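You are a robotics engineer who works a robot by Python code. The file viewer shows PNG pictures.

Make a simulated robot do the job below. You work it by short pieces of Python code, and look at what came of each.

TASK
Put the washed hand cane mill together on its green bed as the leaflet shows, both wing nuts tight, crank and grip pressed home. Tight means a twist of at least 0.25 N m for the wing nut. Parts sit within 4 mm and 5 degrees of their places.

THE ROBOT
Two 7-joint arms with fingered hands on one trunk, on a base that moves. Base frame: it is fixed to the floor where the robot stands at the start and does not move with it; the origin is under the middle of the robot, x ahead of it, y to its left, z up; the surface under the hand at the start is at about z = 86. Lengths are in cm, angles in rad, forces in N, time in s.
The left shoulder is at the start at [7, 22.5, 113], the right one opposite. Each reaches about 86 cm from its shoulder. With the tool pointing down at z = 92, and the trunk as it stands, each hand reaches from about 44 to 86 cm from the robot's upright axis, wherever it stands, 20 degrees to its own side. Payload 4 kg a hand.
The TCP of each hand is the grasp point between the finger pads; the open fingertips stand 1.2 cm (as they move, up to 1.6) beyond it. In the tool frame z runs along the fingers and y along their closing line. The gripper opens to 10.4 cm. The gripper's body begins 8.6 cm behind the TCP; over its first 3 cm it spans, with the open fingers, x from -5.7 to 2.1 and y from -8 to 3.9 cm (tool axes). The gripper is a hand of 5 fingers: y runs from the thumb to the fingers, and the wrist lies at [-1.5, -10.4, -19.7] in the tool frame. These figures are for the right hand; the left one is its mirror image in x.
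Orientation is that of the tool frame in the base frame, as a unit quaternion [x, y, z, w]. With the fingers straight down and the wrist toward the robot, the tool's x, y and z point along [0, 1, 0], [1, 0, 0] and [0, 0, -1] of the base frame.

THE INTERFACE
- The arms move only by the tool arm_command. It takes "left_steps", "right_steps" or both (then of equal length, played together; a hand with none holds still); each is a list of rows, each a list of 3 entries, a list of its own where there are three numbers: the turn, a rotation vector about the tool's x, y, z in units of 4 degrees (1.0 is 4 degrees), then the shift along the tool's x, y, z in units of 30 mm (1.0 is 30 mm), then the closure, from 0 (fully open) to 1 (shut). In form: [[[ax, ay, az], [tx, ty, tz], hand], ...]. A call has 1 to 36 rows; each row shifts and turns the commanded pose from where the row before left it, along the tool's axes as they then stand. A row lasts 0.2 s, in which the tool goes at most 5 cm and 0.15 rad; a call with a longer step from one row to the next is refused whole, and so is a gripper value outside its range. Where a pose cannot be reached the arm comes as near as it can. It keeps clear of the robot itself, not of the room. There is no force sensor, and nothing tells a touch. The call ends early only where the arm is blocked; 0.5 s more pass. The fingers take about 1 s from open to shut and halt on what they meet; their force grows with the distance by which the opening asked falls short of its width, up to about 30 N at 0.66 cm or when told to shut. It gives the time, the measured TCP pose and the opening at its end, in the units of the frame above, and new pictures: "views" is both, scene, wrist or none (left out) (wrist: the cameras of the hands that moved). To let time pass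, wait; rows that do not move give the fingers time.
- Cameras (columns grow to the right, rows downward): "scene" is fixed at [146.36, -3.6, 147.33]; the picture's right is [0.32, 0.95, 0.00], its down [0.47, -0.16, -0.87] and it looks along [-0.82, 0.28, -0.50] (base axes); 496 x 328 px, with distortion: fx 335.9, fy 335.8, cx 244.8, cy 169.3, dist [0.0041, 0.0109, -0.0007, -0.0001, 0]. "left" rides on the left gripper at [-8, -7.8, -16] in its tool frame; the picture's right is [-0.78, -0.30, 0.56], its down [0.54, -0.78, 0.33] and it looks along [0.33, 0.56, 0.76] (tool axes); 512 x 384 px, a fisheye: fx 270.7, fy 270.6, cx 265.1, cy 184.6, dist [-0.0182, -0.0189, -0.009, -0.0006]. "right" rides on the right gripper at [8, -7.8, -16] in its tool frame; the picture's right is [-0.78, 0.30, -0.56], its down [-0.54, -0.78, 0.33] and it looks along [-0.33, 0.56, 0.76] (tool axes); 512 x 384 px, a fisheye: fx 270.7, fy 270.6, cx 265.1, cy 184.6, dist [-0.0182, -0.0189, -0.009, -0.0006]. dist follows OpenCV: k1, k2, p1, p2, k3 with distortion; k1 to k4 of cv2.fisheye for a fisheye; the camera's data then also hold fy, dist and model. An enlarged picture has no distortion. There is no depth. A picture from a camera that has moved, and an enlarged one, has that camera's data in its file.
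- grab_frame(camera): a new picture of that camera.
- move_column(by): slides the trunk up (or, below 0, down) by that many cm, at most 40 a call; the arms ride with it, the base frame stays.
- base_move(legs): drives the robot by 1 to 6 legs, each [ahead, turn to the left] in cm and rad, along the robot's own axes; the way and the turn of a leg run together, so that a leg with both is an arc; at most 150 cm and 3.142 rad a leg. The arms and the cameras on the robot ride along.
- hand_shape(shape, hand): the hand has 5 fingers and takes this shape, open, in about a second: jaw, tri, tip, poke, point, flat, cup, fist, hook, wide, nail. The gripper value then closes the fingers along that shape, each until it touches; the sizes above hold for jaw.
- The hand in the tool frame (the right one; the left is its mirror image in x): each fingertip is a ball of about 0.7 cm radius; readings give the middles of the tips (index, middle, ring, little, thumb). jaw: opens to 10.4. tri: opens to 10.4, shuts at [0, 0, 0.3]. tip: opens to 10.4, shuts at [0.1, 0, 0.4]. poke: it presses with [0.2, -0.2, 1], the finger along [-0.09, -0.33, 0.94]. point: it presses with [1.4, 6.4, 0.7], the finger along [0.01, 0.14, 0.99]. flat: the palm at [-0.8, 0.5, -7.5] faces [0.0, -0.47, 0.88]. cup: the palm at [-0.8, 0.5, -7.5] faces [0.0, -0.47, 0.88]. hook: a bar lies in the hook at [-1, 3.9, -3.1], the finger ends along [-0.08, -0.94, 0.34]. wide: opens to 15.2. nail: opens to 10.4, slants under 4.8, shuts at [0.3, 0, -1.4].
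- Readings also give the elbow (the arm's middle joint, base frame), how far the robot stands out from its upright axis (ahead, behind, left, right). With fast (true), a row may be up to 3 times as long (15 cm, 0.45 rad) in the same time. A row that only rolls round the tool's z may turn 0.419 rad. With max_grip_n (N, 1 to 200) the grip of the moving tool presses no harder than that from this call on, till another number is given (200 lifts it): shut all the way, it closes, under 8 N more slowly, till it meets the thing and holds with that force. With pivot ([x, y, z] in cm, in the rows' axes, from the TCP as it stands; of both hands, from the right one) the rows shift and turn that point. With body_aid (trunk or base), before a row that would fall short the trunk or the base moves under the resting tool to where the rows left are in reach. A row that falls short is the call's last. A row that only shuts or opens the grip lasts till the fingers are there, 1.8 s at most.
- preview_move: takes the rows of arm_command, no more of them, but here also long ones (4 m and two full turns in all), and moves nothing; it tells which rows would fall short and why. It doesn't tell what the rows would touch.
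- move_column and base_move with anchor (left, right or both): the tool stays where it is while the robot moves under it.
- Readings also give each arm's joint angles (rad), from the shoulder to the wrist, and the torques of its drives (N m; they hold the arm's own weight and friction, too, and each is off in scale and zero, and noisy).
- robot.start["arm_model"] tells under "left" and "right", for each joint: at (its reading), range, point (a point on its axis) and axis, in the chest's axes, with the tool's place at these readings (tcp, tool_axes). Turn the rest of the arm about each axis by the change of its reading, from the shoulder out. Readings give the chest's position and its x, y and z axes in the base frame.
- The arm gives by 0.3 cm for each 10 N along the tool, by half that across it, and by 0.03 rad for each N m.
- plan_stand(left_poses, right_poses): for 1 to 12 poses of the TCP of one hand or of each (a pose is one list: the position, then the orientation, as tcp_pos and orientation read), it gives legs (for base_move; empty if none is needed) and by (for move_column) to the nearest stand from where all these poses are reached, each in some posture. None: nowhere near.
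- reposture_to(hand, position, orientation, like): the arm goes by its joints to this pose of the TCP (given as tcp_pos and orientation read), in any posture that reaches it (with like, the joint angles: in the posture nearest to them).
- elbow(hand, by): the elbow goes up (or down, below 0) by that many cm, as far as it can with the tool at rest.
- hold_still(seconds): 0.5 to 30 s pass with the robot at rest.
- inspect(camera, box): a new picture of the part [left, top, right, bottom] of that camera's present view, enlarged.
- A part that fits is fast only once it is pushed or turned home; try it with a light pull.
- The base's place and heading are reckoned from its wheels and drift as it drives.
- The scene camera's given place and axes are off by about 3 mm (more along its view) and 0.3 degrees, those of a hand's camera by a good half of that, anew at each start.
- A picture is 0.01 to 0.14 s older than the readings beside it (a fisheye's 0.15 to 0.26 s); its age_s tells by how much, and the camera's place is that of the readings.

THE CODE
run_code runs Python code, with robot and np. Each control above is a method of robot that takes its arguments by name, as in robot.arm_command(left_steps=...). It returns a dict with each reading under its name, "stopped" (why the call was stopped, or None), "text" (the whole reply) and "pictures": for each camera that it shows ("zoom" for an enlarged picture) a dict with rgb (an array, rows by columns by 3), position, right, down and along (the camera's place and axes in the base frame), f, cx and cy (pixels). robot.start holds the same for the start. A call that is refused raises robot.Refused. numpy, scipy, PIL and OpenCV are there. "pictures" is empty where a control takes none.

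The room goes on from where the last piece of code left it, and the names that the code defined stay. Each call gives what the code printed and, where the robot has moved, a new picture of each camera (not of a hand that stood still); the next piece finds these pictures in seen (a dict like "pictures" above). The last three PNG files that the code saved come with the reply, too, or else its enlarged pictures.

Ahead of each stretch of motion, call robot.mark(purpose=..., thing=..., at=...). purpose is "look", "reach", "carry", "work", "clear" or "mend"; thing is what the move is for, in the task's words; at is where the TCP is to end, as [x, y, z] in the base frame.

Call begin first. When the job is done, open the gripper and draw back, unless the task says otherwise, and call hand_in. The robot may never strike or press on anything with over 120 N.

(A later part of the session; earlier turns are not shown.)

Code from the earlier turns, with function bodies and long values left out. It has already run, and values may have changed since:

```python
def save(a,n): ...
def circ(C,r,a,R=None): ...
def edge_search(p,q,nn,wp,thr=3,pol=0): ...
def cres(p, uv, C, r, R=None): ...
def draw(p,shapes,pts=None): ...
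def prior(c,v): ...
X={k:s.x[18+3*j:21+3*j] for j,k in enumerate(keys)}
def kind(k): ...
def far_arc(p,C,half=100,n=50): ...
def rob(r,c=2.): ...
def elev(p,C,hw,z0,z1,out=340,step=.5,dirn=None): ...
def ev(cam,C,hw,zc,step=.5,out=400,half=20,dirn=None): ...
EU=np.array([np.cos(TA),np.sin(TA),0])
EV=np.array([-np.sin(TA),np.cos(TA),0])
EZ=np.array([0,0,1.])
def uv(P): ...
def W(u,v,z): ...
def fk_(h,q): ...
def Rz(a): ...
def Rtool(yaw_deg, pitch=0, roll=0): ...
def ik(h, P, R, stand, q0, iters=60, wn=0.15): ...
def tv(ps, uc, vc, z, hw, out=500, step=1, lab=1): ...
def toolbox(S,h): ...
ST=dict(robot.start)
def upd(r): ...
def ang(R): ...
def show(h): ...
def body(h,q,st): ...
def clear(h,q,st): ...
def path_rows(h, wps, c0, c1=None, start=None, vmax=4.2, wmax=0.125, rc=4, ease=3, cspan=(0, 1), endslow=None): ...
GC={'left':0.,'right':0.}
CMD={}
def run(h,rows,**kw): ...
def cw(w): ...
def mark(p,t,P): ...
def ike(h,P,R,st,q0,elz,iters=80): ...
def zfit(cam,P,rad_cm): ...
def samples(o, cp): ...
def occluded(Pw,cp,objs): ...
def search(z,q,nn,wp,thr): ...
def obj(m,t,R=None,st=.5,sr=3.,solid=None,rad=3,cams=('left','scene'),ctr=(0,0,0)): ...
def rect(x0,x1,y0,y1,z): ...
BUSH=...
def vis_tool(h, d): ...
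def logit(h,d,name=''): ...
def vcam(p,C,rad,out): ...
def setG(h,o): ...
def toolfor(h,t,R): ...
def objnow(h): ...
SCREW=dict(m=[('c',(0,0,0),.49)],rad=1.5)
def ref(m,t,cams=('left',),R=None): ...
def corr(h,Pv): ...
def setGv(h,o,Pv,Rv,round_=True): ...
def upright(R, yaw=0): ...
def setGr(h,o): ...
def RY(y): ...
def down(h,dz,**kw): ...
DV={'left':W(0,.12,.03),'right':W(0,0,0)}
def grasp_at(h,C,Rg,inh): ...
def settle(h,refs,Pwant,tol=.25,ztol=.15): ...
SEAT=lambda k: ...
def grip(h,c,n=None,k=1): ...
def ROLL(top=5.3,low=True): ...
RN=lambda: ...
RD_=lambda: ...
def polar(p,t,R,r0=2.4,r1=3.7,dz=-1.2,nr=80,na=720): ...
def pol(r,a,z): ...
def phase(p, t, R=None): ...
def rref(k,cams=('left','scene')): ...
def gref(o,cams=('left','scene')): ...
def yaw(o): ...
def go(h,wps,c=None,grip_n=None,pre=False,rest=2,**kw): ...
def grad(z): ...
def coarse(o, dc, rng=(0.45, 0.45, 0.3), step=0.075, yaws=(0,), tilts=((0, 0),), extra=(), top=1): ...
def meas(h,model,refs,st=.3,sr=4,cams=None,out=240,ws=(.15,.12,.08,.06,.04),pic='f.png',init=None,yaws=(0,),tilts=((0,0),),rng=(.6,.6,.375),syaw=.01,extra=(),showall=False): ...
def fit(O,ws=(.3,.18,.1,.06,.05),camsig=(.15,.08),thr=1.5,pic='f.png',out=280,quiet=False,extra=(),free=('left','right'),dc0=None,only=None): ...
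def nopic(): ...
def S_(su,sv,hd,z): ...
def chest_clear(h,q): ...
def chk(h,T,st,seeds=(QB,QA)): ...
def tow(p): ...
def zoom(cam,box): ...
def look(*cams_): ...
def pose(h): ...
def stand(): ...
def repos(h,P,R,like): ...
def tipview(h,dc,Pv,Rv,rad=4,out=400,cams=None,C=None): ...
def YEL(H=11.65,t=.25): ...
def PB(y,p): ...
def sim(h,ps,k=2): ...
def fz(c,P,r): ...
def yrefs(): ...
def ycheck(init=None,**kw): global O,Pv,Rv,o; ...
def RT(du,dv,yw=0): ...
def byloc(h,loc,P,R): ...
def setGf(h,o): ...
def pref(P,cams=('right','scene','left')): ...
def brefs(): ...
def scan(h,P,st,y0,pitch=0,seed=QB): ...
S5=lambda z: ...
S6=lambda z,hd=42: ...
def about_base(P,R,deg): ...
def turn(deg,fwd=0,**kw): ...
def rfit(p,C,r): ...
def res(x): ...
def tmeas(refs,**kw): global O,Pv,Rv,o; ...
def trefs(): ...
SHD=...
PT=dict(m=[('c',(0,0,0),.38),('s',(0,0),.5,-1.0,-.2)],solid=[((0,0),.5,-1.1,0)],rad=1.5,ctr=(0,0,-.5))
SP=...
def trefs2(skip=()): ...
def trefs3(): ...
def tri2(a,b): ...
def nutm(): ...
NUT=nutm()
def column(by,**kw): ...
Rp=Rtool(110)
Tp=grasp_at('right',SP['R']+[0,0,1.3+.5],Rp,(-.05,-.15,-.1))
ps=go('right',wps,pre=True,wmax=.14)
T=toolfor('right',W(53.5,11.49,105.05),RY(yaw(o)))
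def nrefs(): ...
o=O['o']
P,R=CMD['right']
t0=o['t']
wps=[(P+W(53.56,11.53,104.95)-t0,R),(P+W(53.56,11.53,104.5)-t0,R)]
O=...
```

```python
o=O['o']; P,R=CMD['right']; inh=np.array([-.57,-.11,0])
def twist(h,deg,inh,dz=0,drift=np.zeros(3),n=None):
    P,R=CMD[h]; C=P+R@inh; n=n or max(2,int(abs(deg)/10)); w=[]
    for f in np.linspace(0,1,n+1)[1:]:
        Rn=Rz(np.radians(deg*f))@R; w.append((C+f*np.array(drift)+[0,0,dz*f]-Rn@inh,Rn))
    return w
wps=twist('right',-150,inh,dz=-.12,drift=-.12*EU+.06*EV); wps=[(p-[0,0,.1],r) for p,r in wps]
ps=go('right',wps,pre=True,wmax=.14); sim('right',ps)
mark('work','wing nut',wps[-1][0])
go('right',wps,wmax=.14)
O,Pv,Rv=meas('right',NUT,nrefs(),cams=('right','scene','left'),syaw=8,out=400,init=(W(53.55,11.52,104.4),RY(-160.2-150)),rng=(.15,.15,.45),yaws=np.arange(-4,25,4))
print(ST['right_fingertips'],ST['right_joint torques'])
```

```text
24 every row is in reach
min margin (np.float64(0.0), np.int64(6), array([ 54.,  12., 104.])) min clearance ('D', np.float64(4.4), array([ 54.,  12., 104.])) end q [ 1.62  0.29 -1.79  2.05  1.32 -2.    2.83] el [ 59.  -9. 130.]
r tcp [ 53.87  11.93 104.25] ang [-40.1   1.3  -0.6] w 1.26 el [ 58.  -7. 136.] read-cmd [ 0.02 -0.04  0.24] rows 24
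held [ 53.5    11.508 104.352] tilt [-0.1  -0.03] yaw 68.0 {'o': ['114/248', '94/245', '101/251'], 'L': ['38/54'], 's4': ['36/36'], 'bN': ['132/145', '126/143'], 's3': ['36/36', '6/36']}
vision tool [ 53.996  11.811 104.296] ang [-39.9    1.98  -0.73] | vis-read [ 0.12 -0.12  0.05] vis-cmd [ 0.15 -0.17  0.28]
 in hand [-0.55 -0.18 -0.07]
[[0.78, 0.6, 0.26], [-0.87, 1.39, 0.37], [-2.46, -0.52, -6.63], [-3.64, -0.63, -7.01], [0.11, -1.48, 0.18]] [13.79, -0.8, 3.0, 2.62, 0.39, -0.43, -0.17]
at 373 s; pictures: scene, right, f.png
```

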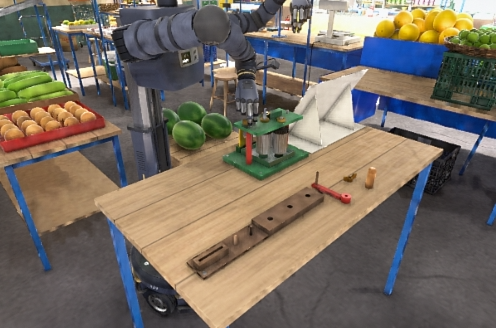

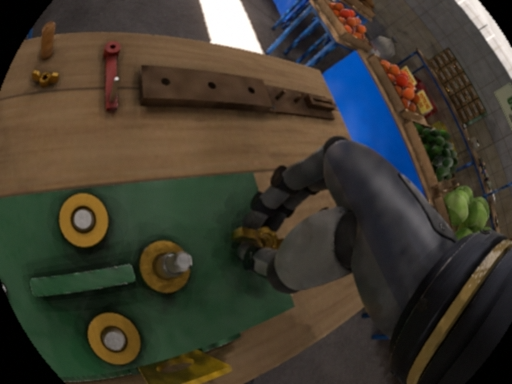

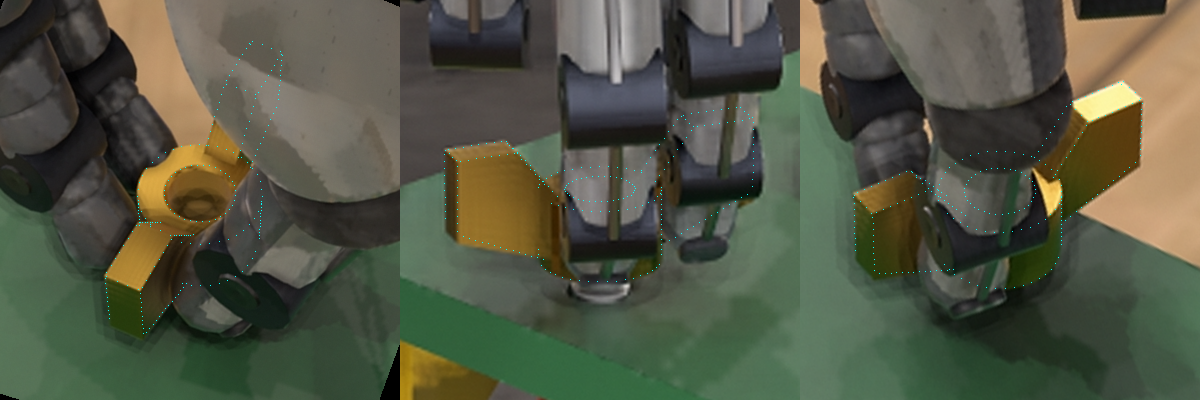

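```python
NL=[(68.0,104.352)]
P,R=CMD['right']
mark('work','wing nut',P+[0,0,3.8])
grip('right',cw(3.3),k=1)
go('right',[(P+[0,0,2.6],R),(P+[0,0,3.8],Rtool(-28))],rest=0)
upd(robot.hand_shape(shape='poke',hand='right')); GC['right']=0
print(ST['right_fingertips'],ST['right_grip_width']); show('right')
O,Pv,Rv=meas('right',NUT,nrefs(),cams=('right','scene','left'),syaw=8,out=400,init=(W(53.53,11.52,104.35),RY(68)),rng=(.15,.15,.3),yaws=np.arange(-12,13,4))
save(ev('scene',W(53.5,11.5,102),9,109,step=1,out=700,half=40),'a.png')
save(zfit('left',W(53.5,11.5,108),9)['rgb'],'b.png')
```

```text
r grip w 3.18 tips [[0.9, 2.4, 0.48], [-0.94, 2.42, 0.41], [0.02, -2.34, 0.27]] read-cmd [-0.03  0.06  0.12]
r tcp [ 53.89  11.95 107.94] ang [-28.5   0.5  -0.1] w 3.21 el [ 57. -10. 141.] read-cmd [ 0.04 -0.03  0.13] rows 5
[[0.2, 0.32, 0.41], [-0.93, -0.28, -4.47], [-2.46, -0.71, -5.01], [-3.78, -0.87, -5.7], [1.08, 0.02, -3.8]] 0.0
right tcp [ 53.889  11.948 107.9  ] ang [-28.62   0.4   -0.11] w 0.0 q [ 1.96  0.28 -1.98  2.15  1.44 -1.72  2.69] el [ 58. -10. 140.] chest 129.02 t 377.3
held [ 53.481  11.539 104.369] tilt [ 0.05 -0.09] yaw 66.2 {'o': ['176/256', '180/245', '197/251'], 'L': ['36/54'], 's4': ['36/36'], 'bN': ['133/145', '117/119'], 's3': ['36/36', '36/36']}
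vision tool [ 53.895  11.828 107.923] ang [-28.61   0.36  -0.07] | vis-read [ 0.01 -0.12  0.02] vis-cmd [ 0.05 -0.15  0.11]
 in hand [-0.46 -0.25  3.55]
at 377 s; pictures: scene, right, f.png, a.png, b.png
```

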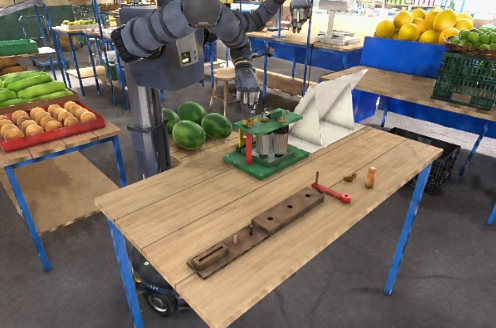

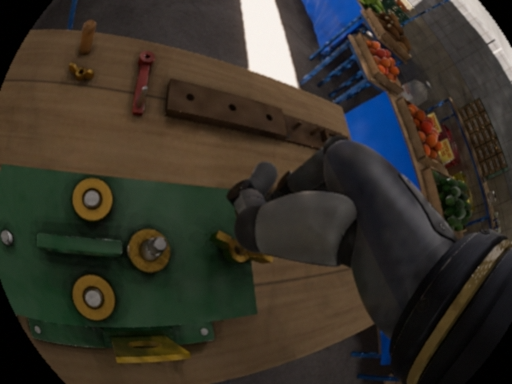

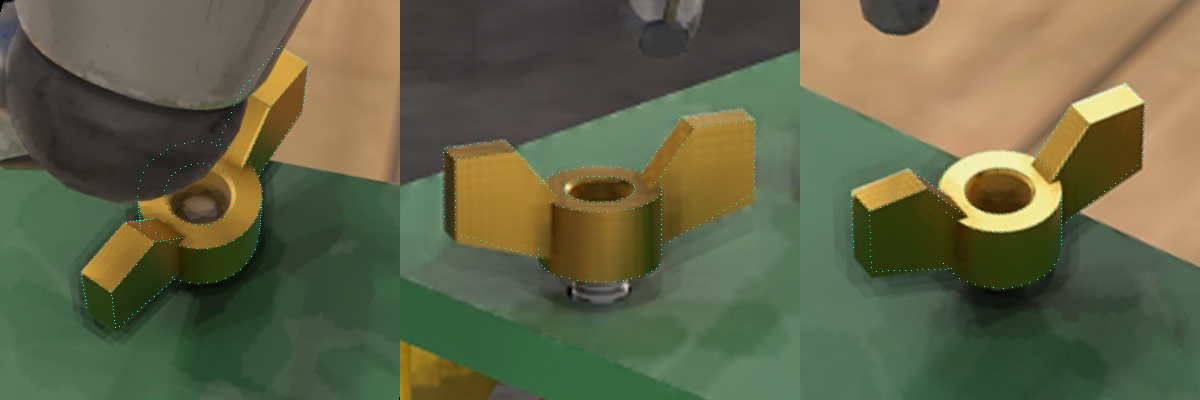

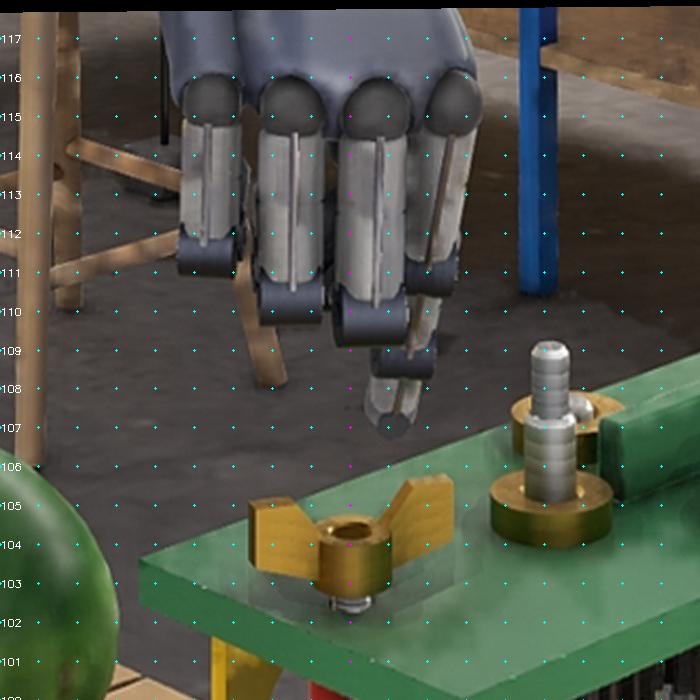

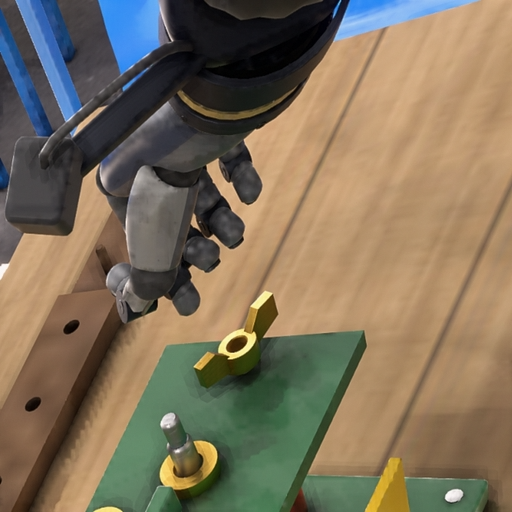

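```python
TIP=np.array([.2,.32,.41])
def tipat(C,a,z,R,r=2.3,h='right'):
    return (np.r_[C[:2],z]+r*(np.cos(np.radians(a))*EU+np.sin(np.radians(a))*EV)-R@TIP-DV[h],R)
def arc(C,a0,a1,z0,z1,R,r=2.3):
    n=max(1,int(np.ceil(abs(a1-a0)/10))); return [tipat(C,a0+(a1-a0)*f,z0+(z1-z0)*f,R,r) for f in np.linspace(0,1,n+1)[1:]]
DV['right']=W(.1,-.13,.15)-W(0,0,0)
CR=W(53.51,11.53,0); Rs=Rtool(-20)
a0=305; a1=246.2+26-360
wps=[tipat(CR,a0,106.6,Rs),tipat(CR,a0,104.55,Rs)]+arc(CR,a0,a1,104.55,104.4,Rs)
ps=go('right',wps,pre=True,vmax=1.0,rc=.8); sim('right',ps)
mark('work','wing nut',wps[-1][0])
go('right',wps,vmax=1.0,rc=.8)
def nmeas(C,z,yw,refs=None,yaws=np.arange(-12,37,4),out=400,cams=('right','scene','left')):
    global O,Pv,Rv
    O,Pv,Rv=meas('right',NUT,refs or nrefs(),cams=cams,st=.1,sr=1,syaw=8,out=out,init=(np.r_[C[:2],z],RY(yw)),rng=(.075,.075,.3),yaws=yaws)
    tp=Pv+Rv@np.array(ST['right_fingertips'][0]); d=uv(tp)-uv(O['o']['t']); print('tip r %.2f angle %.1f dz %.2f'%(np.hypot(*d[:2]),np.degrees(np.arctan2(d[1],d[0])),d[2]),ST['right_fingertips'][0],ST['right_joint torques'])
nmeas(CR,104.15,66.2)
```

```text
25 every row is in reach
min margin (np.float64(0.22), np.int64(4), array([ 51.,  10., 105.])) min clearance ('D', np.float64(4.7), array([ 53.,  14., 105.])) end q [ 1.88  0.37 -2.03  2.29  1.25 -1.69  2.64] el [ 59. -12. 138.]
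r tcp [ 53.22   9.18 104.67] ang [-20.4   0.3  -0. ] w 0.0 el [ 58. -11. 139.] read-cmd [ 0.09 -0.11  0.01] rows 25
held [ 53.479  11.544 104.221] tilt [0.05 0.11] yaw 71.6 {'o': ['192/255', '143/242', '181/250'], 'L': ['35/54'], 's4': ['36/36'], 'bN': ['135/145', '121/145'], 's3': ['36/36', '36/36']}
vision tool [ 53.314   9.092 104.799] ang [-20.32   0.18  -0.05] | vis-read [ 0.1  -0.09  0.13] vis-cmd [ 0.18 -0.19  0.14]
 in hand [ 2.36 -0.7   0.58]
tip r 2.41 angle -87.4 dz 0.17 [0.14, 0.24, 0.41] [14.01, -1.55, 3.3, 2.47, -0.26, -0.26, -0.16]
at 383 s; pictures: scene, right, f.png
```

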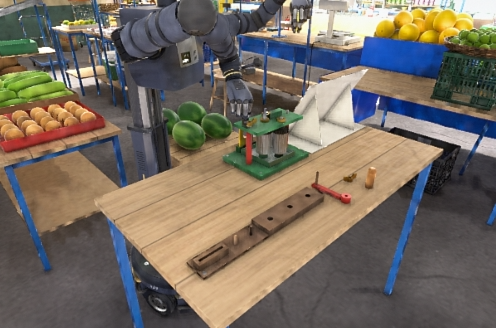

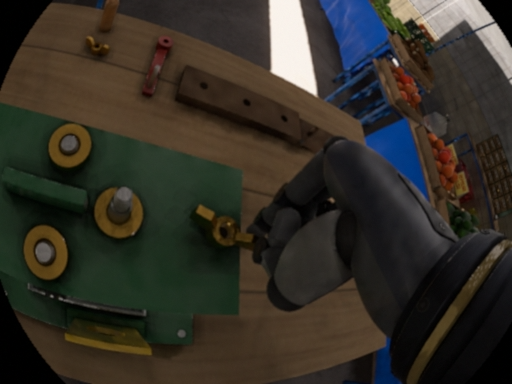

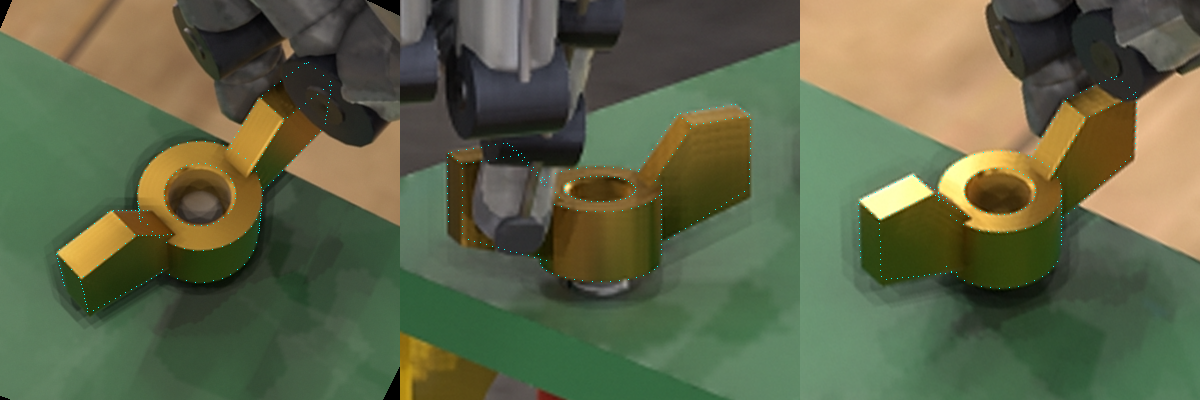

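```python
DV['right']=W(.14,-.15,.15)-W(0,0,0); CR=W(53.49,11.54,0)
a0=a1; a1=a0-864
wps=arc(CR,a0,a1,104.42,104.08,Rs)
mark('work','wing nut',wps[-1][0])
go('right',wps,vmax=1.15,rc=.8)
nmeas(CR,103.86,71.6-864)
print('wing expected',(71.6-864)%180,'found',yaw(O['o'])%180)
```

```text
r tcp [ 51.64  13.59 104.52] ang [-20.3   0.5  -0. ] w 0.0 el [ 58.  -7. 138.] read-cmd [0.09 0.17 0.18] rows 35
held [ 53.515  11.487 103.835] tilt [ 0.66 -0.03] yaw -73.4 {'o': ['54/251', '147/215', '34/238'], 'L': ['32/54'], 's4': ['36/36'], 'bN': ['131/145', '130/142'], 's3': ['36/36', '36/36']}
vision tool [ 51.755  13.41  104.377] ang [-20.32   0.47  -0.06] | vis-read [ 0.11 -0.18 -0.14] vis-cmd [ 0.2  -0.01  0.04]
 in hand [-1.19  2.31  0.56]
tip r 2.97 angle 129.8 dz 0.29 [0.29, -0.26, 0.25] [15.0, 0.27, 3.01, 2.11, -0.36, -0.74, -0.04]
wing expected 107.60000000000002 found 106.57733957582718
at 390 s; pictures: scene, right, f.png
```

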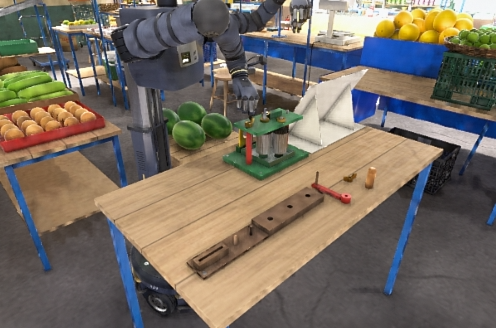

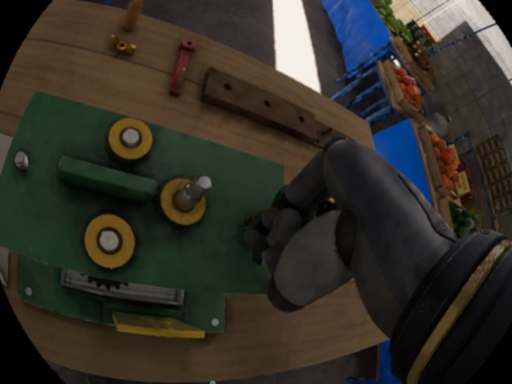

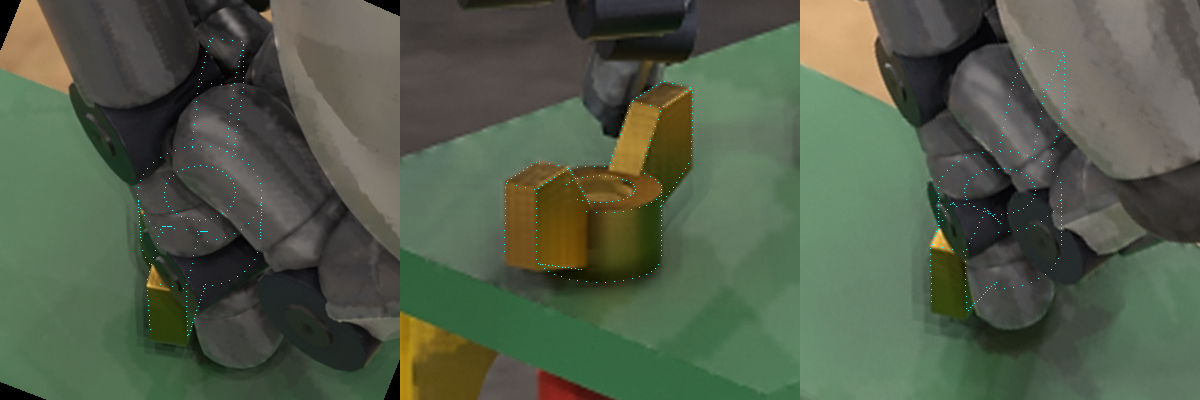

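```python
a0=a1; a1=a0-75
wps=arc(CR,a0,a1,104.05,104.0,Rs,r=2.1)
mark('work','wing nut',wps[-1][0])
go('right',wps,vmax=.8,rc=.8)
nmeas(CR,103.82,106.6-75,yaws=np.arange(-12,80,4))
print('wing expected',(106.6-75)%180,'found',yaw(O['o'])%180)
```

```text
r tcp [ 54.24  13.36 104.44] ang [-20.3   0.4  -0.2] w 0.0 el [ 58.  -9. 138.] read-cmd [0.   0.06 0.18] rows 8
held [ 53.496  11.514 103.822] tilt [-0.09  0.08] yaw 33.7 {'o': ['26/252', '171/247', '110/246'], 'L': ['34/54'], 's4': ['36/36'], 'bN': ['128/145', '101/101'], 's3': ['36/36', '36/36']}
vision tool [ 54.266  13.258 104.426] ang [-20.11   0.31  -0.1 ] | vis-read [ 0.03 -0.1  -0.01] vis-cmd [ 0.03 -0.04  0.17]
 in hand [-1.9  -0.13  0.6 ]
tip r 1.98 angle 68.0 dz 0.27 [0.08, -0.06, 0.33] [15.12, 0.6, 2.64, 1.18, -0.49, -0.95, -0.09]
wing expected 31.599999999999994 found 33.67497585718562
at 392 s; pictures: scene, right, f.png
```

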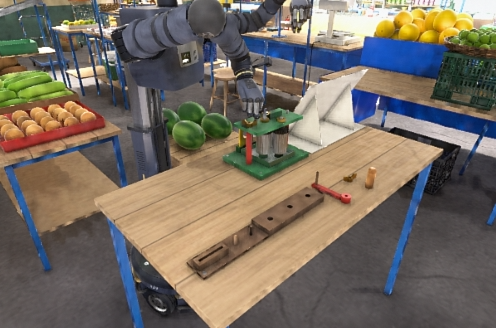

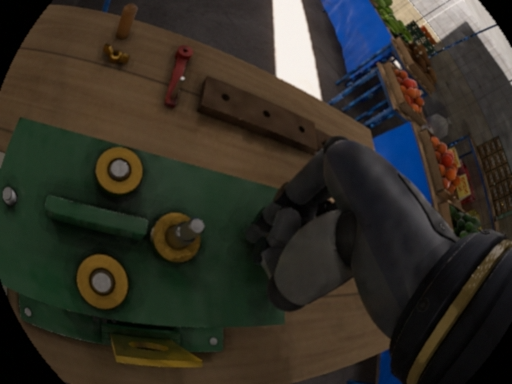

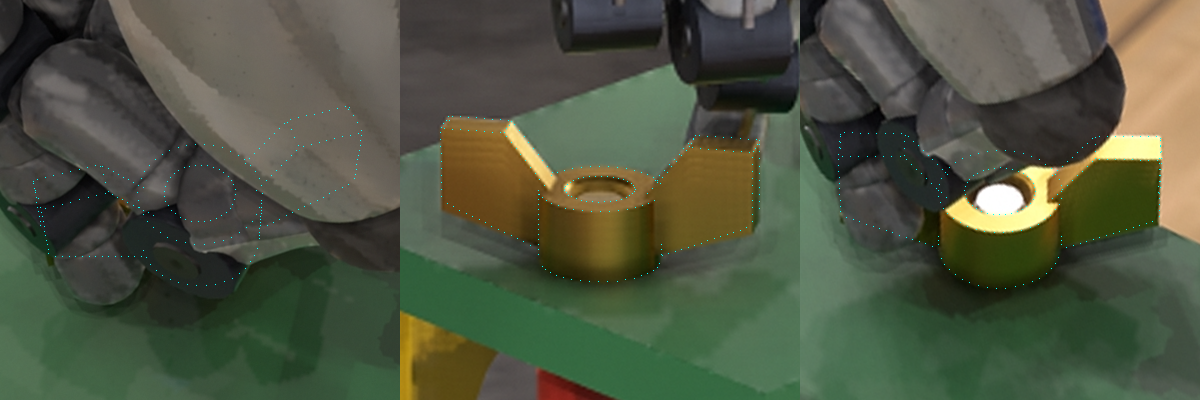

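```python
P,R=CMD['right']; wing=33.7
DV['right']=W(.08,-.03,.2)-W(0,0,0); CR=W(53.5,11.52,0)
Rg=Rtool(wing-108+180); Tg=grasp_at('right',np.r_[CR[:2],103.82],Rg,(0,0,-.02))
mark('work','wing nut',Tg)
go('right',[(P+[0,0,2.6]+.2*EV,R),(Tg+[0,0,4.2],Rtool(-5))],rest=0)
upd(robot.hand_shape(shape='tri',hand='right')); GC['right']=0
wps=[(Tg+[0,0,5],Rtool(45)),(Tg+[0,0,3.6],Rg),(Tg,Rg)]
ps=go('right',wps,c=cw(3.3),pre=True,cspan=(0,.35),wmax=.145,rc=1.5); sim('right',ps)
go('right',wps,c=cw(3.3),cspan=(0,.35),wmax=.145,endslow=.5,rc=1.5)
nmeas(CR,103.82,wing,yaws=(-4,0,4)); print(ST['right_fingertips'])
```

```text
r tcp [ 53.42  11.6  107.89] ang [-5.4  0.4 -0.2] w 0.0 el [ 58. -13. 141.] read-cmd [0.   0.05 0.09] rows 6
19 every row is in reach
min margin (np.float64(0.09), np.int64(4), array([ 53.,  12., 108.])) min clearance ('postR', np.float64(5.5), array([ 53.,  12., 104.])) end q [ 1.8   0.86 -2.04  2.11  1.8  -0.63 -0.4 ] el [ 57. -27. 133.]
r tcp [ 53.58  11.63 103.64] ang [105.2   0.2  -0.2] w 3.32 el [ 56. -27. 135.] read-cmd [0.16 0.08 0.04] rows 21
held [ 53.503  11.513 103.8  ] tilt [-0.06 -0.09] yaw 30.4 {'o': ['188/251', '110/245', '95/246'], 'L': ['35/54'], 's4': ['36/36'], 'bN': ['132/145', '141/145'], 's3': ['36/36', '36/36']}
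vision tool [ 53.693  11.66  103.695] ang [105.26   0.35  -0.28] | vis-read [0.11 0.03 0.05] vis-cmd [0.27 0.11 0.09]
 in hand [ 0.22 -0.09 -0.11]
tip r 2.62 angle 119.7 dz -0.51 [0.88, 2.45, 0.39] [14.26, -2.55, 4.22, 2.61, 0.06, 0.79, -0.04]
[[0.88, 2.45, 0.39], [-0.93, 2.32, 0.33], [-2.56, -0.7, -5.42], [-3.57, -0.8, -6.14], [-0.02, -2.43, 0.23]]
at 399 s; pictures: scene, right, f.png
```

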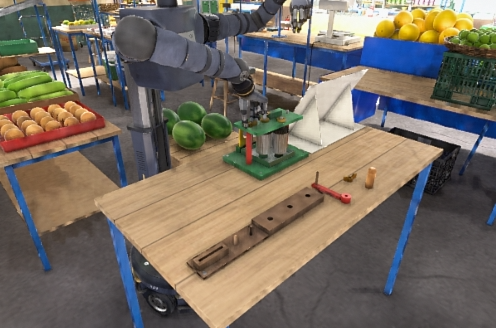

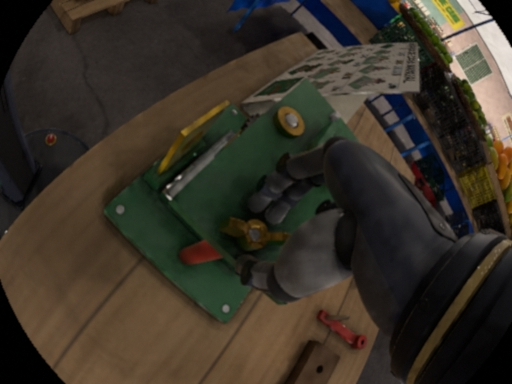

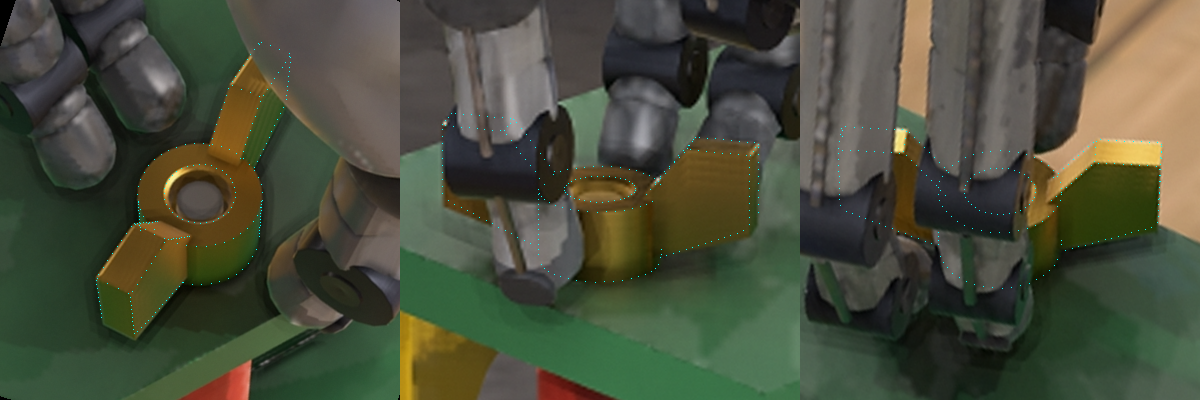

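```python
P,R=CMD['right']; T=P+R@np.array([.27,-.08,-.15])
go('right',[(T,R)],c=cw(2.8),rest=0)
tq0=np.array(ST['right_joint torques']); 
grip('right',1,28,k=2); print(tq0,ST['right_joint torques'])
TQ=[('open',np.array(ST['right_joint angles']),tq0),('shut',np.array(ST['right_joint angles']),np.array(ST['right_joint torques']))]
nmeas(CR,103.8,30.4,yaws=(-8,-4,0,4,8)); print(ST['right_fingertips']); w0=yaw(O['o'])
inh=Rv.T@(O['o']['t']-Pv); inh[2]=0
wps=twist('right',-60,inh,dz=-.02)
mark('work','wing nut',wps[-1][0])
go('right',wps,wmax=.12)
TQ.append(('t60',np.array(ST['right_joint angles']),np.array(ST['right_joint torques'])))
nmeas(CR,103.79,w0-60,yaws=np.arange(-4,64,4)); print(ST['right_fingertips']); print('nut turned',w0-yaw(O['o']))
```

```text
r tcp [ 53.25  11.49 103.96] ang [105.2   0.2  -0.2] w 2.85 el [ 56. -28. 135.] read-cmd [0.07 0.09 0.21] rows 1
r grip w 1.07 tips [[0.9, 0.98, 0.45], [-0.97, 1.31, 0.41], [0.01, -1.34, 0.26]] read-cmd [ 0.01 -0.05  0.14]
[13.32 -2.26  4.64  2.26  0.24  0.73 -0.11] [14.7, -2.34, 5.27, 1.79, 0.04, 1.27, -0.06]
held [ 53.502  11.515 103.803] tilt [-0.2   0.16] yaw 29.9 {'o': ['139/251', '111/245', '81/246'], 'L': ['30/54'], 's4': ['36/36'], 'bN': ['132/145', '142/145'], 's3': ['36/36', '36/36']}
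vision tool [ 53.306  11.402 103.908] ang [105.26   0.43  -0.27] | vis-read [0.11 0.05 0.02] vis-cmd [0.12 0.   0.16]
 in hand [-0.22  0.06  0.11]
tip r 1.45 angle 155.8 dz -0.36 [0.9, 0.98, 0.45] [14.7, -2.34, 5.27, 1.79, 0.04, 1.27, -0.06]
[[0.9, 0.98, 0.45], [-0.97, 1.31, 0.41], [-2.55, -0.77, -6.29], [-3.63, -0.82, -6.66], [0.01, -1.34, 0.26]]
r tcp [ 53.06  11.88 104.3 ] ang [45.4  0.4  0.6] w 0.77 el [ 58. -25. 132.] read-cmd [-0.12  0.26  0.57] rows 14
held [ 53.51   11.513 103.8  ] tilt [-0.36  0.28] yaw -22.1 {'o': ['100/250', '93/205', '85/238'], 'L': ['37/54'], 's4': ['36/36'], 'bN': ['131/145', '134/145'], 's3': ['36/36', '36/36']}
vision tool [ 53.053  11.835 104.375] ang [45.56  0.46  0.24] | vis-read [-0.01 -0.05  0.07] vis-cmd [-0.13  0.21  0.64]
 in hand [-0.55  0.09  0.58]
tip r 1.37 angle 115.9 dz 0.42 [0.74, 0.55, 0.16] [11.02, -1.21, 1.55, 1.77, -0.18, -0.57, -0.14]
[[0.74, 0.55, 0.16], [-0.55, 1.19, 0.31], [-2.48, -0.37, -6.6], [-3.69, -0.61, -7.12], [-0.23, -0.76, 0.11]]
nut turned 52.00162394732473
at 404 s; pictures: scene, right, f.png
```

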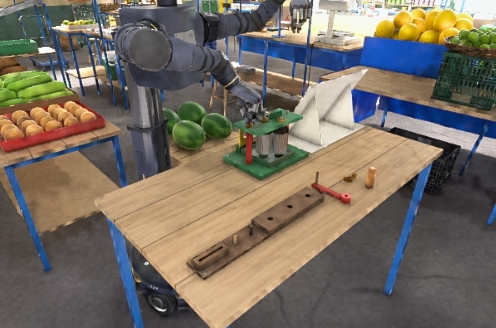

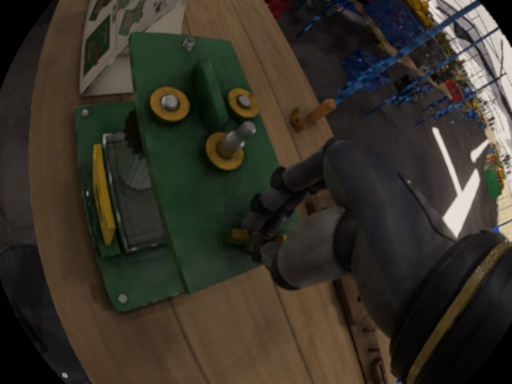

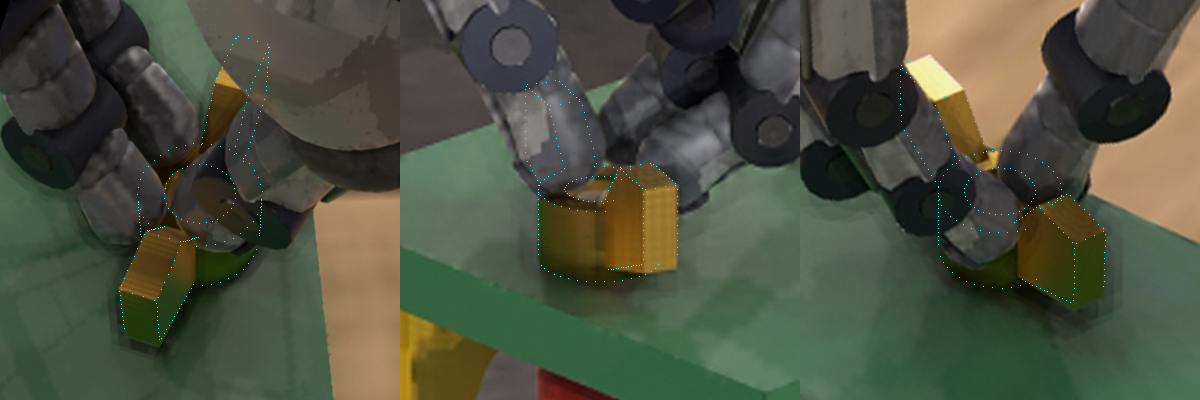

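```python
wing=157.9
DV['right']=W(.08,-.03,.2)-W(0,0,0)
Rg=Rtool(wing-90); inh=np.array([-2.15,-.35,0])
Tg=grasp_at('right',np.r_[CR[:2],104.2],Rg,inh)
mark('work','wing nut',Tg)
grip('right',cw(3.0),200,k=1)
P,R=CMD['right']
go('right',[(Tg,Rg)],c=cw(1.5),cspan=(.6,1),vmax=1.0)
nmeas(CR,103.8,wing,yaws=(-8,-4,0,4,8)); print(ST['right_fingertips']); w0=yaw(O['o'])
TQ.append(('free',np.array(ST['right_joint angles']),np.array(ST['right_joint torques'])))
print('thumb in nut frame',(O['o']['R'].T@(Pv+Rv@np.array(ST['right_fingertips'][4])-O['o']['t'])).round(2))
```

```text
r grip w 3.13 tips [[0.94, 2.3, 0.41], [-0.92, 2.16, 0.4], [0.01, -2.62, 0.32]] read-cmd [ 0.05 -0.05  0.12]
r tcp [ 51.52  12.5  104.15] ang [67.3  0.2 -0.2] w 1.16 el [ 57. -26. 134.] read-cmd [-0.04 -0.18  0.15] rows 8
held [ 53.512  11.511 103.792] tilt [-0.05  0.14] yaw 149.0 {'o': ['40/250', '140/222', '64/235'], 'L': ['33/54'], 's4': ['36/36'], 'bN': ['128/145', '143/145'], 's3': ['36/36', '36/36']}
vision tool [ 51.643  12.428 104.099] ang [67.54  0.24 -0.26] | vis-read [ 0.13 -0.08 -0.05] vis-cmd [ 0.08 -0.25  0.1 ]
 in hand [-2.08 -0.13  0.32]
tip r 3.11 angle 138.2 dz 0.09 [0.86, 0.9, 0.21] [14.04, -2.49, 4.74, 1.99, -0.74, 0.66, -0.08]
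[[0.86, 0.9, 0.21], [-0.93, 1.03, 0.15], [-2.55, -0.61, -6.21], [-3.59, -0.75, -6.77], [-0.04, -0.91, 0.11]]
thumb in nut frame [1.9  1.07 0.2 ]
at 407 s; pictures: scene, right, f.png
```

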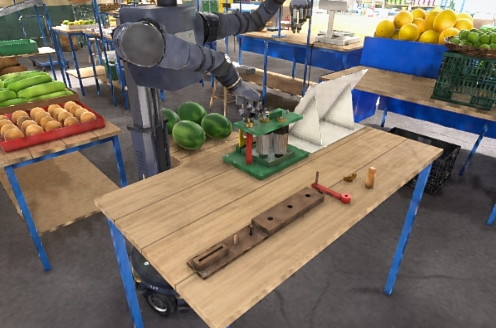

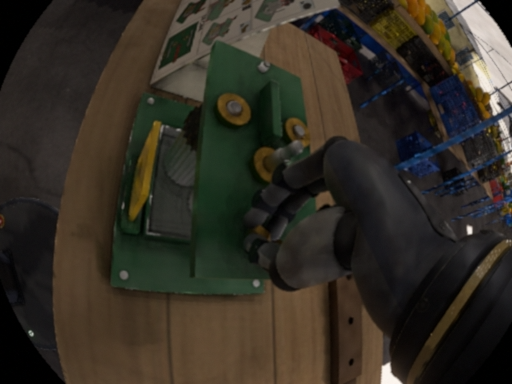

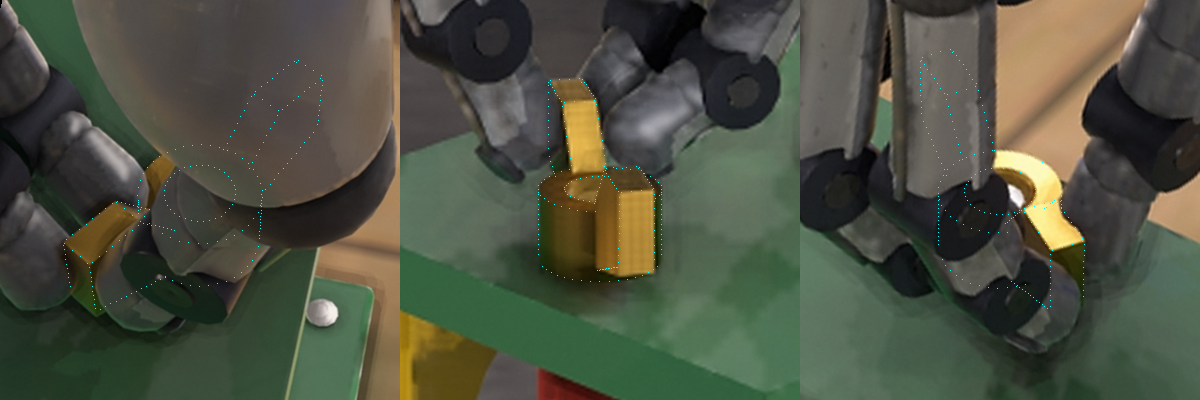

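```python
def Jw(h,q,Pt):
    st=stand(); p,R,pts,ax=fk_(h,np.array(q)); Rc=Rz(st[2]); Pc=Rc.T@(Pt-np.array([st[0],st[1],st[3]]))
    J=np.vstack([np.cross(ax,(Pc-pts)/100).T,ax.T]); return np.block([[Rc,np.zeros((3,3))],[np.zeros((3,3)),Rc]])@J
def force(h,dt,Pt):
    J=Jw(h,ST[h+'_joint angles'],Pt)[:3]; w=1/np.array([.7,.7,.5,.4,.25,.25,.1]); F=np.linalg.lstsq(J.T*w[:,None],dt*w,rcond=None)[0]
    return F,(dt-J.T@F)
def pushwing(deg,w0,C,base,refs=None,cams=('right','scene','left'),wmax=.1):
    inh=Rv.T@(O['o']['t']-Pv); inh[2]=0
    wps=twist('right',-deg,inh); mark('work','wing nut',wps[-1][0]); go('right',wps,wmax=wmax)
    TQ.append(('push',np.array(ST['right_joint angles']),np.array(ST['right_joint torques'])))
    nmeas(C,103.79,w0-deg,yaws=np.arange(-4,deg+5,4),refs=refs,cams=cams); print(ST['right_fingertips']); print('nut turned',(w0-yaw(O['o'])+90)%180-90)
    th=Pv+Rv@np.array(ST['right_fingertips'][4]); print('thumb in nut frame',(O['o']['R'].T@(th-O['o']['t'])).round(2))
    F,res=force('right',TQ[-1][2]-base,th); print('force',(Rv.T@F).round(1),'res',res.round(2),'twist Nm',(np.cross(th-O['o']['t'],F)[2]/100).round(2))
base=TQ[-1][2]
pushwing(45,149,CR,base)
```

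```text
r tcp [ 52.64  13.48 104.12] ang [22.5  0.1 -0.1] w 1.56 el [ 59. -18. 131.] read-cmd [-0.11 -0.26  0.12] rows 13
held [ 53.507  11.502 103.778] tilt [-0.35  0.09] yaw 132.2 {'o': ['93/248', '173/229', '173/242'], 'L': ['30/54'], 's4': ['36/36'], 'bN': ['129/145', '137/145'], 's3': ['36/36', '36/36']}
vision tool [ 52.692  13.34  104.169] ang [22.59  0.16 -0.  ] | vis-read [ 0.05 -0.14  0.05] vis-cmd [-0.06 -0.4   0.17]
 in hand [-2.01  0.05  0.39]
tip r 3.26 angle 85.5 dz 0.01 [0.89, 1.53, 0.38] [15.78, -1.77, 5.51, 0.85, -2.21, 0.22, 0.17]
[[0.89, 1.53, 0.38], [-0.87, 1.55, 0.34], [-2.44, -0.72, -5.62], [-3.58, -0.82, -6.22], [-0.13, -1.73, 0.35]]
nut turned 16.792696817683577
thumb in nut frame [2.37 1.04 0.05]
force [ 0.7  4.7 -2. ] res [-0.09  0.19 -0.56  0.55 -0.38 -0.21  0.15] twist Nm -0.1
at 411 s; pictures: scene, right, f.png
```

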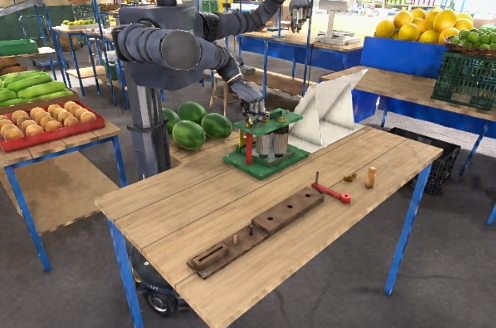

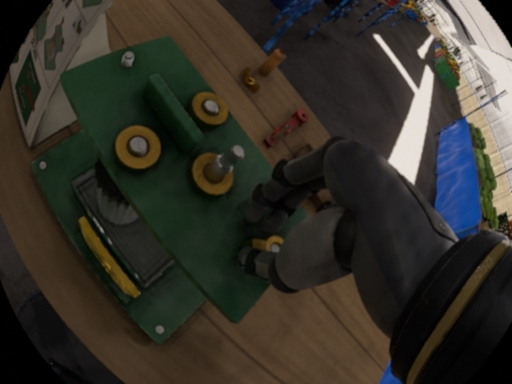

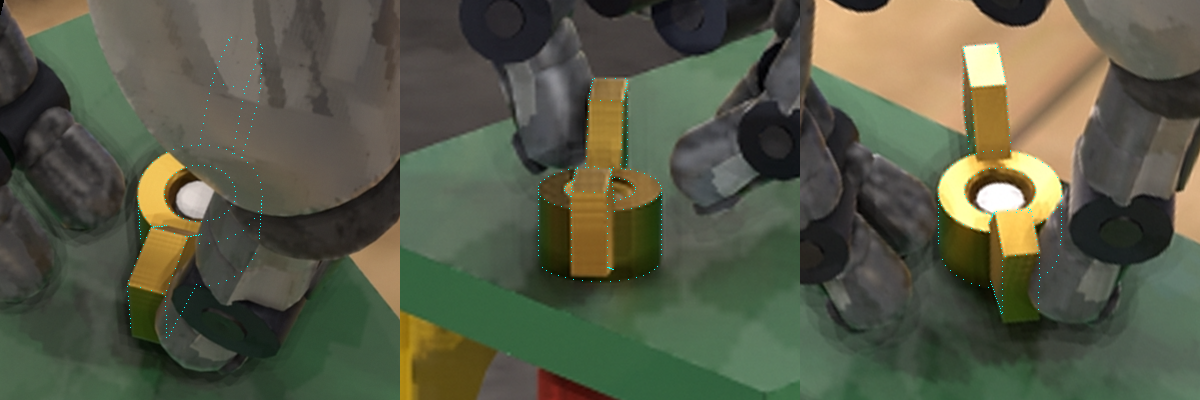

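```python
def press(d,inw,C,base,refs=None,cams=('right','scene','left'),dyaw=0):
    w0=yaw(O['o']); th=Pv+Rv@np.array(ST['right_fingertips'][4]); e=O['o']['R'][:,0]*np.sign((th-O['o']['t'])@O['o']['R'][:,0]); n=np.cross(e,EZ)
    P,R=CMD['right']; T=P+d*n-inw*e; mark('work','wing nut',T); go('right',[(T,Rz(np.radians(dyaw))@R)],vmax=.4)
    TQ.append(('push',np.array(ST['right_joint angles']),np.array(ST['right_joint torques'])))
    nmeas(C,103.78,w0,yaws=np.arange(-20,5,3),refs=refs,cams=cams); print(ST['right_fingertips']); print('nut turned',(w0-yaw(O['o'])+90)%180-90)
    th=Pv+Rv@np.array(ST['right_fingertips'][4]); print('thumb in nut frame',(O['o']['R'].T@(th-O['o']['t'])).round(2))
    F,res=force('right',TQ[-1][2]-base,th); print('force',(Rv.T@F).round(1),'res',res.round(2),'twist Nm',(np.cross(th-O['o']['t'],F)[2]/100).round(2))
b1=TQ[-1][2]
press(.6,.15,CR,b1)
```

```text
r tcp [ 52.88  13.72 104.08] ang [22.6 -0.1 -0.1] w 1.64 el [ 59. -18. 131.] read-cmd [-0.41 -0.31  0.08] rows 6
held [ 53.5    11.518 103.794] tilt [-0.19  0.09] yaw 123.2 {'o': ['64/248', '162/222', '149/249'], 'L': ['29/54'], 's4': ['36/36'], 'bN': ['133/145', '139/145'], 's3': ['36/36', '36/36']}
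vision tool [ 52.879  13.647 104.196] ang [22.62 -0.13 -0.02] | vis-read [ 0.   -0.07  0.12] vis-cmd [-0.41 -0.39  0.2 ]
 in hand [-2.2  -0.25  0.4 ]
tip r 3.57 angle 82.8 dz 0.02 [0.89, 1.53, 0.38] [16.58, -1.0, 6.08, 0.12, -2.67, 0.1, 0.23]
[[0.89, 1.53, 0.38], [-0.87, 1.55, 0.34], [-2.44, -0.72, -5.62], [-3.58, -0.82, -6.22], [0.01, -1.62, 0.26]]
nut turned 9.043331191335682
thumb in nut frame [2.43 0.95 0.16]
force [-0.   2.1 -1. ] res [-0.05  0.43  0.01  0.03  0.01  0.04  0.02] twist Nm -0.05
at 412 s; pictures: scene, right, f.png
```

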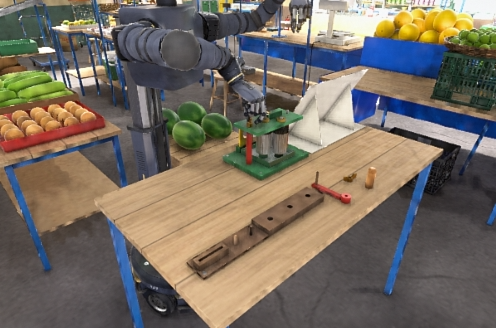

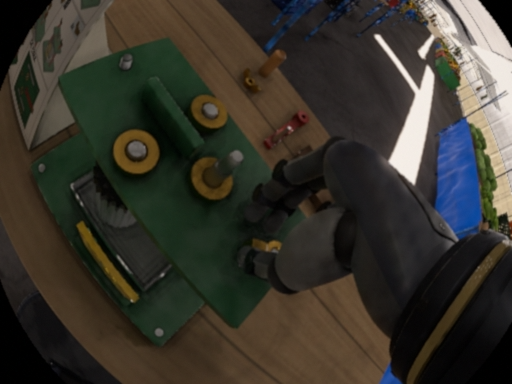

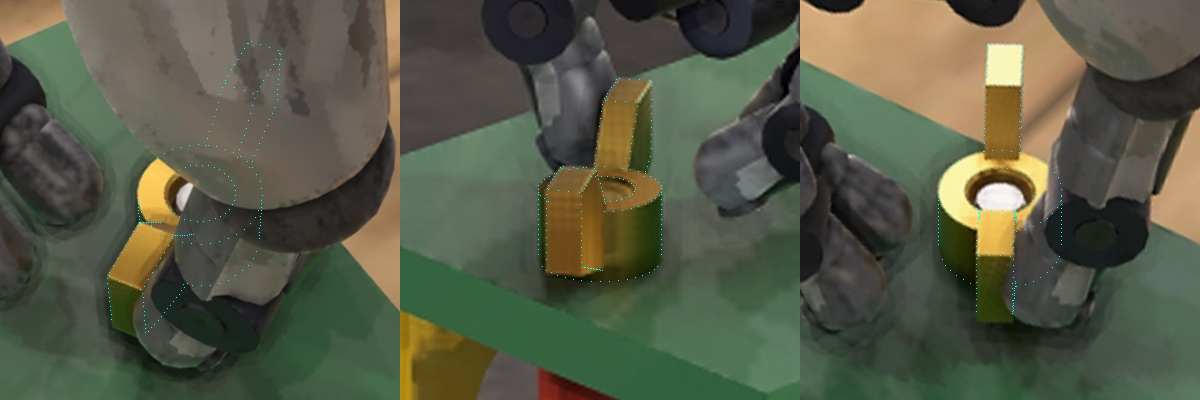

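```python
w0=yaw(O['o']); P,R=CMD['right']; inh=Rv.T@(O['o']['t']-Pv); inh[2]=0
# turn about the post itself, the load's give turning along with the hand
C=np.r_[CR[:2],P[2]]-DV['right']*[1,1,0]; inh=R.T@(C-P); print(inh)
wps=twist('right',-35,inh); 
for i,(p,r) in enumerate(wps): wps[i]=(p-r[:,0]*.1*(i+1)/len(wps),r)
mark('work','wing nut',wps[-1][0]); go('right',wps,wmax=.08)
TQ.append(('push',np.array(ST['right_joint angles']),np.array(ST['right_joint torques'])))
nmeas(CR,103.78,w0-35,yaws=np.arange(-4,40,4)); print(ST['right_fingertips']); print('nut turned',(w0-yaw(O['o'])+90)%180-90)
th=Pv+Rv@np.array(ST['right_fingertips'][4]); print('thumb in nut frame',(O['o']['R'].T@(th-O['o']['t'])).round(2))
for t in TQ: print(t[0],t[1].round(2),t[2])
print(Jw('right',ST['right_joint angles'],th)[:3].T@Rv[:,1])
```

```text
[-2.339 -0.85   0.   ]
r tcp [ 53.95  13.57 104.12] ang [-11.8  -0.4  -0.3] w 1.54 el [ 59. -11. 133.] read-cmd [-0.77  0.01  0.12] rows 13
held [ 53.504  11.512 103.779] tilt [0.28 0.2 ] yaw 97.7 {'o': ['84/250', '150/225', '49/236'], 'L': ['38/54'], 's4': ['36/36'], 'bN': ['131/145', '119/120'], 's3': ['36/36', '36/36']}
vision tool [ 54.02   13.411 104.234] ang [-11.86  -0.29  -0.2 ] | vis-read [ 0.07 -0.16  0.11] vis-cmd [-0.7  -0.15  0.23]
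 in hand [-1.96 -0.11  0.46]
tip r 3.29 angle 48.2 dz 0.06 [0.89, 1.53, 0.38] [19.4, 2.81, 4.48, -2.7, -3.54, -2.16, 0.41]
[[0.89, 1.53, 0.38], [-0.87, 1.55, 0.34], [-2.44, -0.72, -5.62], [-3.58, -0.82, -6.22], [0.01, -1.62, 0.26]]
nut turned 25.477367164748784
thumb in nut frame [2.36 0.76 0.2 ]
open [ 1.88  0.85 -2.12  2.12  1.84 -0.58 -0.4 ] [13.32 -2.26  4.64  2.26  0.24  0.73 -0.11]
shut [ 1.88  0.85 -2.12  2.12  1.84 -0.58 -0.4 ] [14.7  -2.34  5.27  1.79  0.04  1.27 -0.06]
t60 [ 1.74  0.78 -1.95  2.41  0.77 -1.15  1.46] [11.02 -1.21  1.55  1.77 -0.18 -0.57 -0.14]
free [ 1.79  0.81 -2.01  2.37  0.9  -0.86  1.04] [14.04 -2.49  4.74  1.99 -0.74  0.66 -0.08]
push [ 1.68  0.55 -1.88  2.36  0.83 -1.51  1.9 ] [15.78 -1.77  5.51  0.85 -2.21  0.22  0.17]
push [ 1.68  0.55 -1.88  2.34  0.83 -1.5   1.88] [16.58 -1.    6.08  0.12 -2.67  0.1   0.23]
push [ 1.72  0.35 -1.9   2.17  1.11 -1.75  2.43] [19.4   2.81  4.48 -2.7  -3.54 -2.16  0.41]
[ 0.209  0.3   -0.105 -0.286 -0.123 -0.155  0.012]
at 415 s; pictures: scene, right, f.png
```

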